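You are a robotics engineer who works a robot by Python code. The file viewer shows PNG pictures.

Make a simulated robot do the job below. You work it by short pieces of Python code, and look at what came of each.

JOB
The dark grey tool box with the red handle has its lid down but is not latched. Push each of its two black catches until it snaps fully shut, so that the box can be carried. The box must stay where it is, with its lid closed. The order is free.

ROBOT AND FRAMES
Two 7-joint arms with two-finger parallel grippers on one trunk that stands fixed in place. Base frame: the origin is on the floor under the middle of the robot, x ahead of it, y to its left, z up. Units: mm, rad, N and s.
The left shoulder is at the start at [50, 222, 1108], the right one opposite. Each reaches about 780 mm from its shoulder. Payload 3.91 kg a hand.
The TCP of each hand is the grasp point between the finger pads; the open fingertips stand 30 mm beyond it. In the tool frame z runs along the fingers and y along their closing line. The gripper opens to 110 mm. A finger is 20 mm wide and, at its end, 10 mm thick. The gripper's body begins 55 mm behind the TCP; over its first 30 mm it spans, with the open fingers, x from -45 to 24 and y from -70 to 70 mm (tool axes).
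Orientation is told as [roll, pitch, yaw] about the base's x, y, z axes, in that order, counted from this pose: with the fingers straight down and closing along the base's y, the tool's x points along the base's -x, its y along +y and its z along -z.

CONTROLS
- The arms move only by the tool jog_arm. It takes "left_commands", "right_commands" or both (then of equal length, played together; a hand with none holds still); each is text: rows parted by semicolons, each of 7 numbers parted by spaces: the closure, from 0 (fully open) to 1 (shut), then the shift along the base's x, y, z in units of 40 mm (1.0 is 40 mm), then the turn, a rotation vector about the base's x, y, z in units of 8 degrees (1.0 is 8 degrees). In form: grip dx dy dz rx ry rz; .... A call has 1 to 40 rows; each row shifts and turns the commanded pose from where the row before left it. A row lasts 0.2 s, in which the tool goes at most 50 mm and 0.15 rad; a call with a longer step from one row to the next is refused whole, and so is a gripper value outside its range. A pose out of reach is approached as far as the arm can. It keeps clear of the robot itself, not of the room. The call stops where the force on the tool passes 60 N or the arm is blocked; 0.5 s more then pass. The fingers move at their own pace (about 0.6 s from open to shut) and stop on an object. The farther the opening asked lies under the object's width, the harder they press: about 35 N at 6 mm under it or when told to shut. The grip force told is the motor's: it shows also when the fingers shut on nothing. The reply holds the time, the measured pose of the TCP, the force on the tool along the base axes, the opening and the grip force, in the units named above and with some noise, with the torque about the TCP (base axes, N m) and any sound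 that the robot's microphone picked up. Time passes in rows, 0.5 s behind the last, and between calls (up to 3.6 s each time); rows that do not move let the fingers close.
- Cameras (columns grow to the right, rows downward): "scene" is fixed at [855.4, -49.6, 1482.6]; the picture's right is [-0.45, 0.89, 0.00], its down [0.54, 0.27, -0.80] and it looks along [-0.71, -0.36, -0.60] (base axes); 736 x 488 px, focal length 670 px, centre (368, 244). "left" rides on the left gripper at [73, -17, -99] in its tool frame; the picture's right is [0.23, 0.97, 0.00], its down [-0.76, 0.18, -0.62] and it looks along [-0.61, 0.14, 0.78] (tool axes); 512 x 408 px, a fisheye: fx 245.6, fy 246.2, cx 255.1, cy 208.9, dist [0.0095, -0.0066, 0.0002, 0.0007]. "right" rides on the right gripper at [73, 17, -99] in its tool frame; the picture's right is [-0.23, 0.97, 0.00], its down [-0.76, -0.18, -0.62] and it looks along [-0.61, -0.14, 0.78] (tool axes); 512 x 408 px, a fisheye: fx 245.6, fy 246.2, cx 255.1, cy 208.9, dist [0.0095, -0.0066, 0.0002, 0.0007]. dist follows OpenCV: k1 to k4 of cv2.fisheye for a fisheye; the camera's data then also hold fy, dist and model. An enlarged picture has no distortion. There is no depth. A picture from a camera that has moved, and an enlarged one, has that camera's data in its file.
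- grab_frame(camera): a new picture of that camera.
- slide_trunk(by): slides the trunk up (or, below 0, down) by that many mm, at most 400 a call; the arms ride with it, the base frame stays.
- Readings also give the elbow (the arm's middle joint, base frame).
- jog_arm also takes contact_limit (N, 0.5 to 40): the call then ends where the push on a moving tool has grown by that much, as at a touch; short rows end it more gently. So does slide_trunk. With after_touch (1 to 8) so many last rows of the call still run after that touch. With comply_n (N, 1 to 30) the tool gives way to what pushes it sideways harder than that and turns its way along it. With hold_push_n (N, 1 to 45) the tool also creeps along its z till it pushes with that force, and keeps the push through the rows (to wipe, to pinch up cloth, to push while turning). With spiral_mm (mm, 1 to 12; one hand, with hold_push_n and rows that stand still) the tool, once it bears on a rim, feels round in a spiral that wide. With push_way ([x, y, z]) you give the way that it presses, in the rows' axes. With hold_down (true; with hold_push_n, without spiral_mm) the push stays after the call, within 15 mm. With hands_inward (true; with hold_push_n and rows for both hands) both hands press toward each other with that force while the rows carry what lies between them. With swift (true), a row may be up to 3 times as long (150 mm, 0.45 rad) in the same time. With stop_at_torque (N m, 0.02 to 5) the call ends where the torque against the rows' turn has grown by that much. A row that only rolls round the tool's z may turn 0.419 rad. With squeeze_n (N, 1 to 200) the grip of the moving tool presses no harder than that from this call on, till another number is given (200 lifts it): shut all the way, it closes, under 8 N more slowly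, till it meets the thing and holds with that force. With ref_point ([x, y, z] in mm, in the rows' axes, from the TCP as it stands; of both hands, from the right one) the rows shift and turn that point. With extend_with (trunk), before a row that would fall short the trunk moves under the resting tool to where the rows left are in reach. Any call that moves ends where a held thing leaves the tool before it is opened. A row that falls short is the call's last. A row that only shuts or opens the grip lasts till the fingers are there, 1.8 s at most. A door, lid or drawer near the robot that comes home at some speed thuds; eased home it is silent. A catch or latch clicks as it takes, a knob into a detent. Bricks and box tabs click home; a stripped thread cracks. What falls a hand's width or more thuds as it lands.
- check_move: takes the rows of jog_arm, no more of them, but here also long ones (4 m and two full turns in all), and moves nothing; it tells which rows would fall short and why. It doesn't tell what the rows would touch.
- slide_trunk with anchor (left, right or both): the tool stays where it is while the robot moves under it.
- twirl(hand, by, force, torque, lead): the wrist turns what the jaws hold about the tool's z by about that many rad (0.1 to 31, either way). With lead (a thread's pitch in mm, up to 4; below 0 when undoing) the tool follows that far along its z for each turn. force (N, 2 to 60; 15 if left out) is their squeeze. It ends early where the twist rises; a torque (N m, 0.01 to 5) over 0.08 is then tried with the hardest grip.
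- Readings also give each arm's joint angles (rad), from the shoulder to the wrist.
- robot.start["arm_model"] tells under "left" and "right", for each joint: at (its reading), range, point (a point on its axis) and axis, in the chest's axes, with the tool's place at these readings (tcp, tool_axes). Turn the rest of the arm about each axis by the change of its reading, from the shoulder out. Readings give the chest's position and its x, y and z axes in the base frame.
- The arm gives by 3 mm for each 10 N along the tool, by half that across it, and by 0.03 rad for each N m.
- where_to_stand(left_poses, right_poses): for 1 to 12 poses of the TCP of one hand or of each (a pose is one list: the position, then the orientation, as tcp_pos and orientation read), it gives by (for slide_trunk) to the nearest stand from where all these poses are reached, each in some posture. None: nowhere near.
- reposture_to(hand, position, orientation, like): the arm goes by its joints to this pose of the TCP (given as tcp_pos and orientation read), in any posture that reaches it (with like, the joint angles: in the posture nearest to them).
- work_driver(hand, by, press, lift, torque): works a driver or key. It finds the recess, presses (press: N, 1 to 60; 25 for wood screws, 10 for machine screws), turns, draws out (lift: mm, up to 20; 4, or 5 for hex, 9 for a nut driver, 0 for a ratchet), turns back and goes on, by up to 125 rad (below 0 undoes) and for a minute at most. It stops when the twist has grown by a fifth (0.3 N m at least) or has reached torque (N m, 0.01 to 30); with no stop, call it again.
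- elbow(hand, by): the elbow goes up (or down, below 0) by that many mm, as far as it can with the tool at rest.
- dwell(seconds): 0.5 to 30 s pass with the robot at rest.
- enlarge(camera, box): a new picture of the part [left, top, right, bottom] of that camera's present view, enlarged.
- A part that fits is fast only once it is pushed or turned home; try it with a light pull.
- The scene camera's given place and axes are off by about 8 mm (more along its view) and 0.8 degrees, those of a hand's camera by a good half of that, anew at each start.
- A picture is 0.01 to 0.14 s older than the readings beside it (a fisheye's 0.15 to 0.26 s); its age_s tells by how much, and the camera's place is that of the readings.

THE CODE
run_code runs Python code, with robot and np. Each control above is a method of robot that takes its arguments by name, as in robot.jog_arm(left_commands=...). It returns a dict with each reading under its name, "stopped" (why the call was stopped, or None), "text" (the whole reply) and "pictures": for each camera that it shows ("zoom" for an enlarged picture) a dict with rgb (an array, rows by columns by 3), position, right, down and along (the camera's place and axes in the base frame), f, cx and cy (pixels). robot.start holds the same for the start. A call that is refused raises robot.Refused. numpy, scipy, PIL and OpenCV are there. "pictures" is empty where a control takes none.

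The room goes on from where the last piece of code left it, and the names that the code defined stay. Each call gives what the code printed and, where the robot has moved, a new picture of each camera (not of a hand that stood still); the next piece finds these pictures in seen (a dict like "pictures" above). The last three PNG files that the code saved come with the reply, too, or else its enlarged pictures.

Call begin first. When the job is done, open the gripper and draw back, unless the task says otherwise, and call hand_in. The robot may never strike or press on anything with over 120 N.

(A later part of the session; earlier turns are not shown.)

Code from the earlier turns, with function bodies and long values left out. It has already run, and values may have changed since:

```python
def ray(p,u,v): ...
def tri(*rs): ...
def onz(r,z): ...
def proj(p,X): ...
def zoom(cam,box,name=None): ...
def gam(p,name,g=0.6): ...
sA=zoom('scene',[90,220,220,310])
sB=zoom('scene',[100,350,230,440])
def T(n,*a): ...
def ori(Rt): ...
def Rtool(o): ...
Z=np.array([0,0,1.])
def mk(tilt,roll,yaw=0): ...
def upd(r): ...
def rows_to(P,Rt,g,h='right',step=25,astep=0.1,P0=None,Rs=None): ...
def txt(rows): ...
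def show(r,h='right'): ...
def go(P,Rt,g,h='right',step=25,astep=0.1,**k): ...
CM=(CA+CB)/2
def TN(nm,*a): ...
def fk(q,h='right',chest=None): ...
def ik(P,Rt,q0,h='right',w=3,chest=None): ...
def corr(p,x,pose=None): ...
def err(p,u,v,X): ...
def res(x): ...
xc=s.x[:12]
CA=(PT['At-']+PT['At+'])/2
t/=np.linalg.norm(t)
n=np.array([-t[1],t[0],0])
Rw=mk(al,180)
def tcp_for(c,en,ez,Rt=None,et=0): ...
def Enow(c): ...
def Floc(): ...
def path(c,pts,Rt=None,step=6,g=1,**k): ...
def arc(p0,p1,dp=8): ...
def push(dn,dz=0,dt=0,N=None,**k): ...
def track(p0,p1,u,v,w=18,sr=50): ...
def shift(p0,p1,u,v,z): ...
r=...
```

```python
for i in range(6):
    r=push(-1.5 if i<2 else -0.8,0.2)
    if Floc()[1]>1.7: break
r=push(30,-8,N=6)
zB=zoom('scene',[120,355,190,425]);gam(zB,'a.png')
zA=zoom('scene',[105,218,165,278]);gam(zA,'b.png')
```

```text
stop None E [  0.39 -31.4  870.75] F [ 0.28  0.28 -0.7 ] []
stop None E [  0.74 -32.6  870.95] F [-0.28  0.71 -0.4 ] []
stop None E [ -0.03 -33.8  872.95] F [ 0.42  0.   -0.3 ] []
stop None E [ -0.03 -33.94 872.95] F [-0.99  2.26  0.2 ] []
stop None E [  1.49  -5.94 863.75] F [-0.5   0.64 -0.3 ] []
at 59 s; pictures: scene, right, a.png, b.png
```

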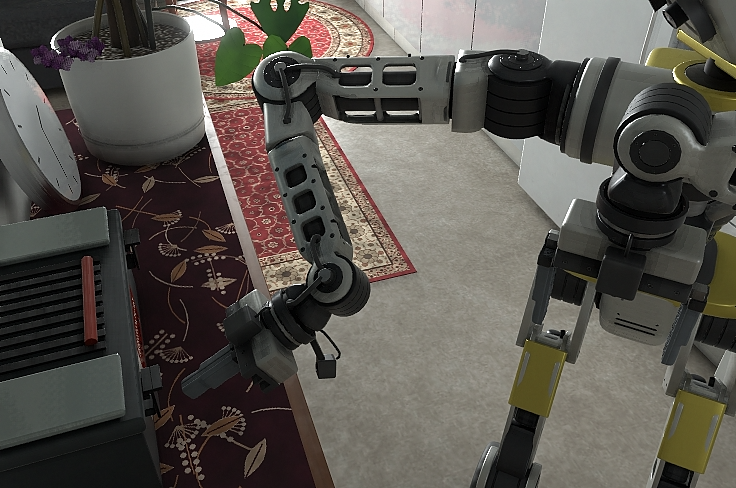

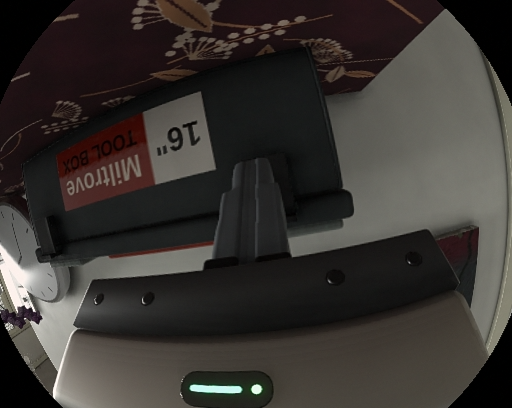

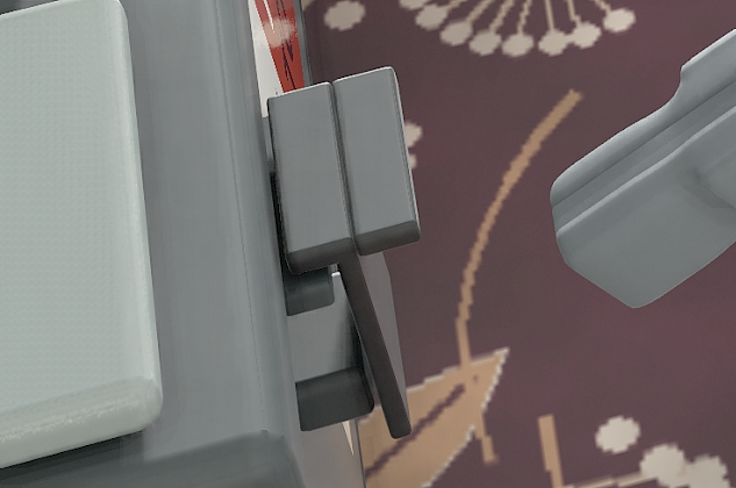

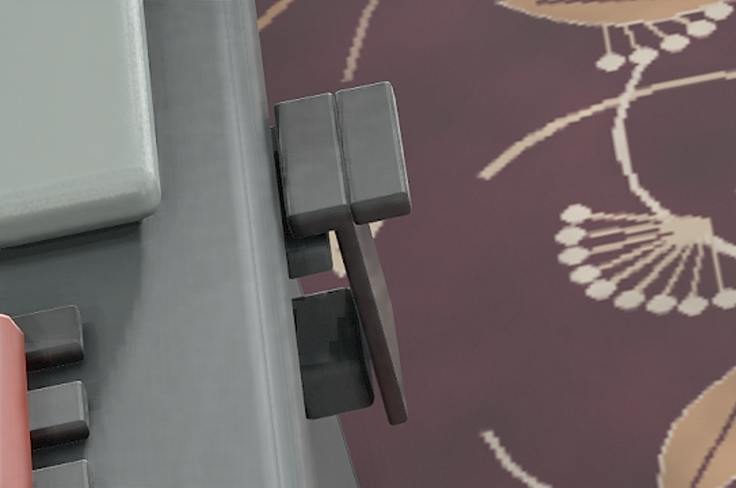

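```python
def ont(r,tt):
    o,d=r;X=o+d*(tt-(o-CA)@t)/(d@t);return np.array([(X-CA)@n,X[2]])
for nm,p,tt,uv in (('B',zB,300,[(340,268),(392,436),(353,238),(411,433),(287,254),(417,222)]),('A',zA,17,[(336,232),(390,422),(349,205),(407,419),(288,214),(408,192)])):
    q=[ont(ray(corr(p,xc),*w),tt) for w in uv];print(nm,np.array(q).round(1).tolist())
    print(' lean',[round(float(np.degrees(np.arctan2(*(q[i]-q[i+1])))),1) for i in (0,2)])
sB3=zoom('scene',[100,350,230,440]);sA3=zoom('scene',[90,220,220,310])
shift(sB,sB3,150,350,910);shift(sA,sA3,140,120,910)
```

```text
B [[-40.3, 882.1], [-40.7, 838.9], [-37.0, 888.2], [-37.7, 838.4], [-47.3, 888.3], [-27.0, 888.1]]
 lean [0.5, 0.8]
A [[-45.6, 881.9], [-45.9, 837.9], [-42.3, 887.1], [-42.9, 837.8], [-52.5, 887.8], [-32.1, 887.4]]
 lean [0.3, 0.7]
(150, 350) (145, 347) 0.98 dt,dn -1.0 -0.9
(140, 120) (114, 123) 0.98 dt,dn -0.9 -6.3
at 59 s; pictures: 121_zoom.png, 122_zoom.png
```

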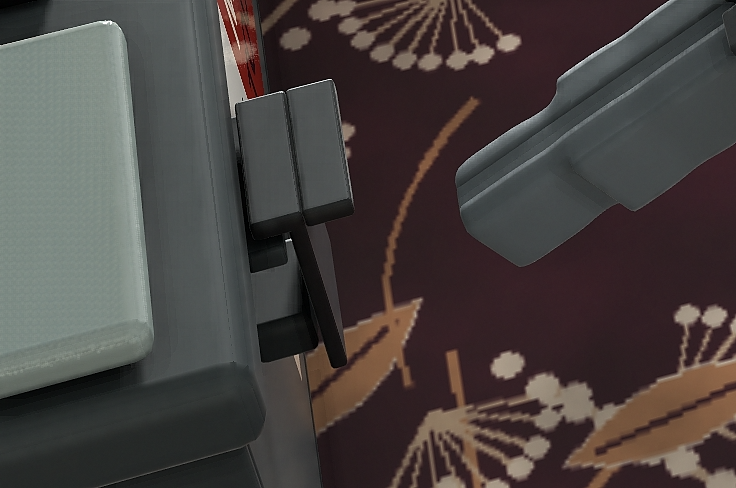

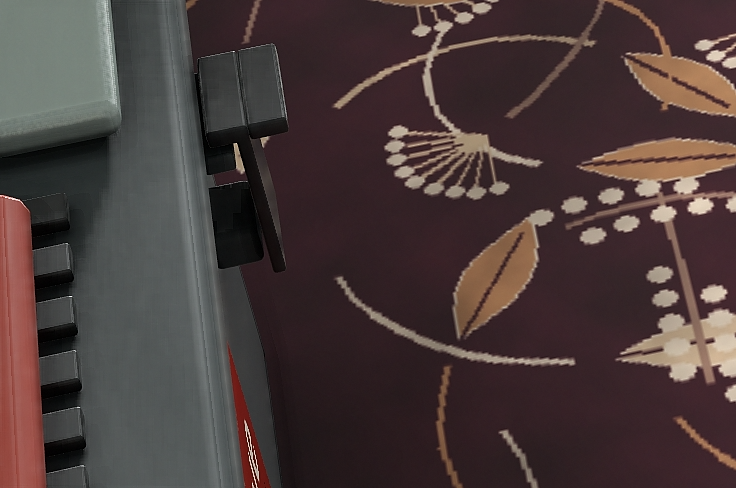

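```python
W1=tcp_for('B',45,880);W2=CM+n*90+Z*140;R2=mk(55,180)
rows=rows_to(W1,Rw,1,step=15)+rows_to(W2,R2,0,P0=W1,Rs=Rw,step=20)
c=robot.check_move(right_commands=txt(rows))['text'];print(c)
if 'fall short' not in c:
    r=upd(robot.jog_arm(right_commands=txt(rows)));show(r)
    r=robot.dwell(seconds=2);show(r)
    gam(zoom('right',[100,70,440,240]),'a.png',.5);gam(zoom('scene',[0,190,300,488]),'b.png')
```

```text
every row is in reach
t 62.8 stop None P [312.3, -504.1, 995.6] o [0.013, -0.612, -0.792] F [-0.4, 1.2, -0.4] M [0.02, 0.0, -0.02] gap 110.2 q [1.778, 1.936, -1.538, 2.283, 1.117, -1.508, 1.1] el [-36.6, -506.2, 1085.7]
t 64.8 stop None P [312.4, -504.1, 996.0] o [0.013, -0.612, -0.792] F [-0.9, -0.1, 0.0] M [0.0, 0.05, -0.01] gap 110.2 q [1.778, 1.934, -1.538, 2.283, 1.117, -1.508, 1.101] el [-35.0, -507.1, 1084.9]
at 65 s; pictures: scene, right, a.png, b.png
```

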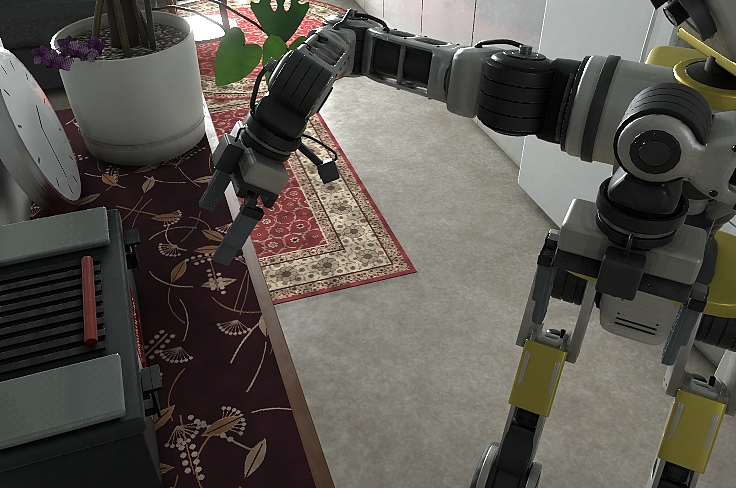

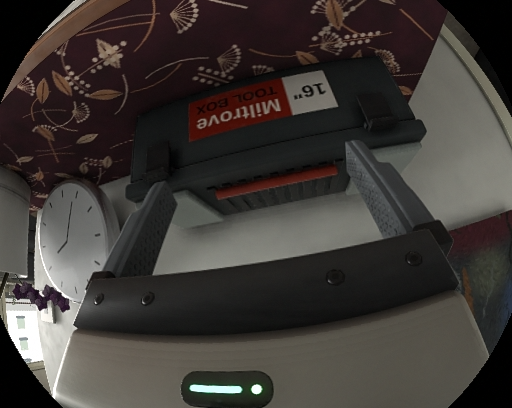

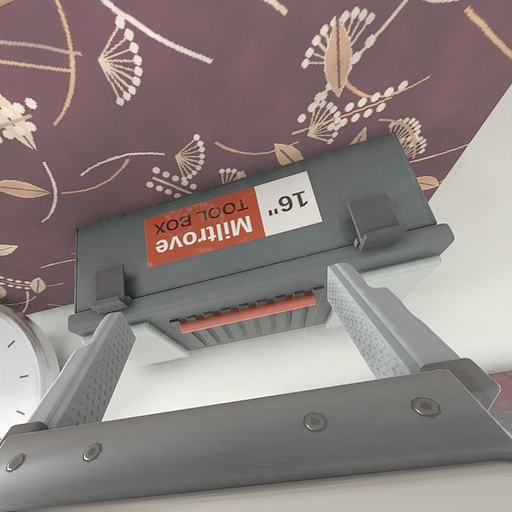

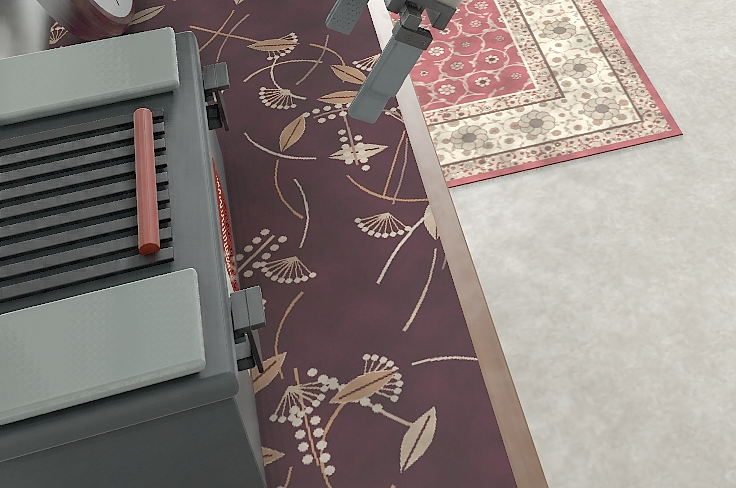

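Request:
hand_in()

```text
Handed in.
```

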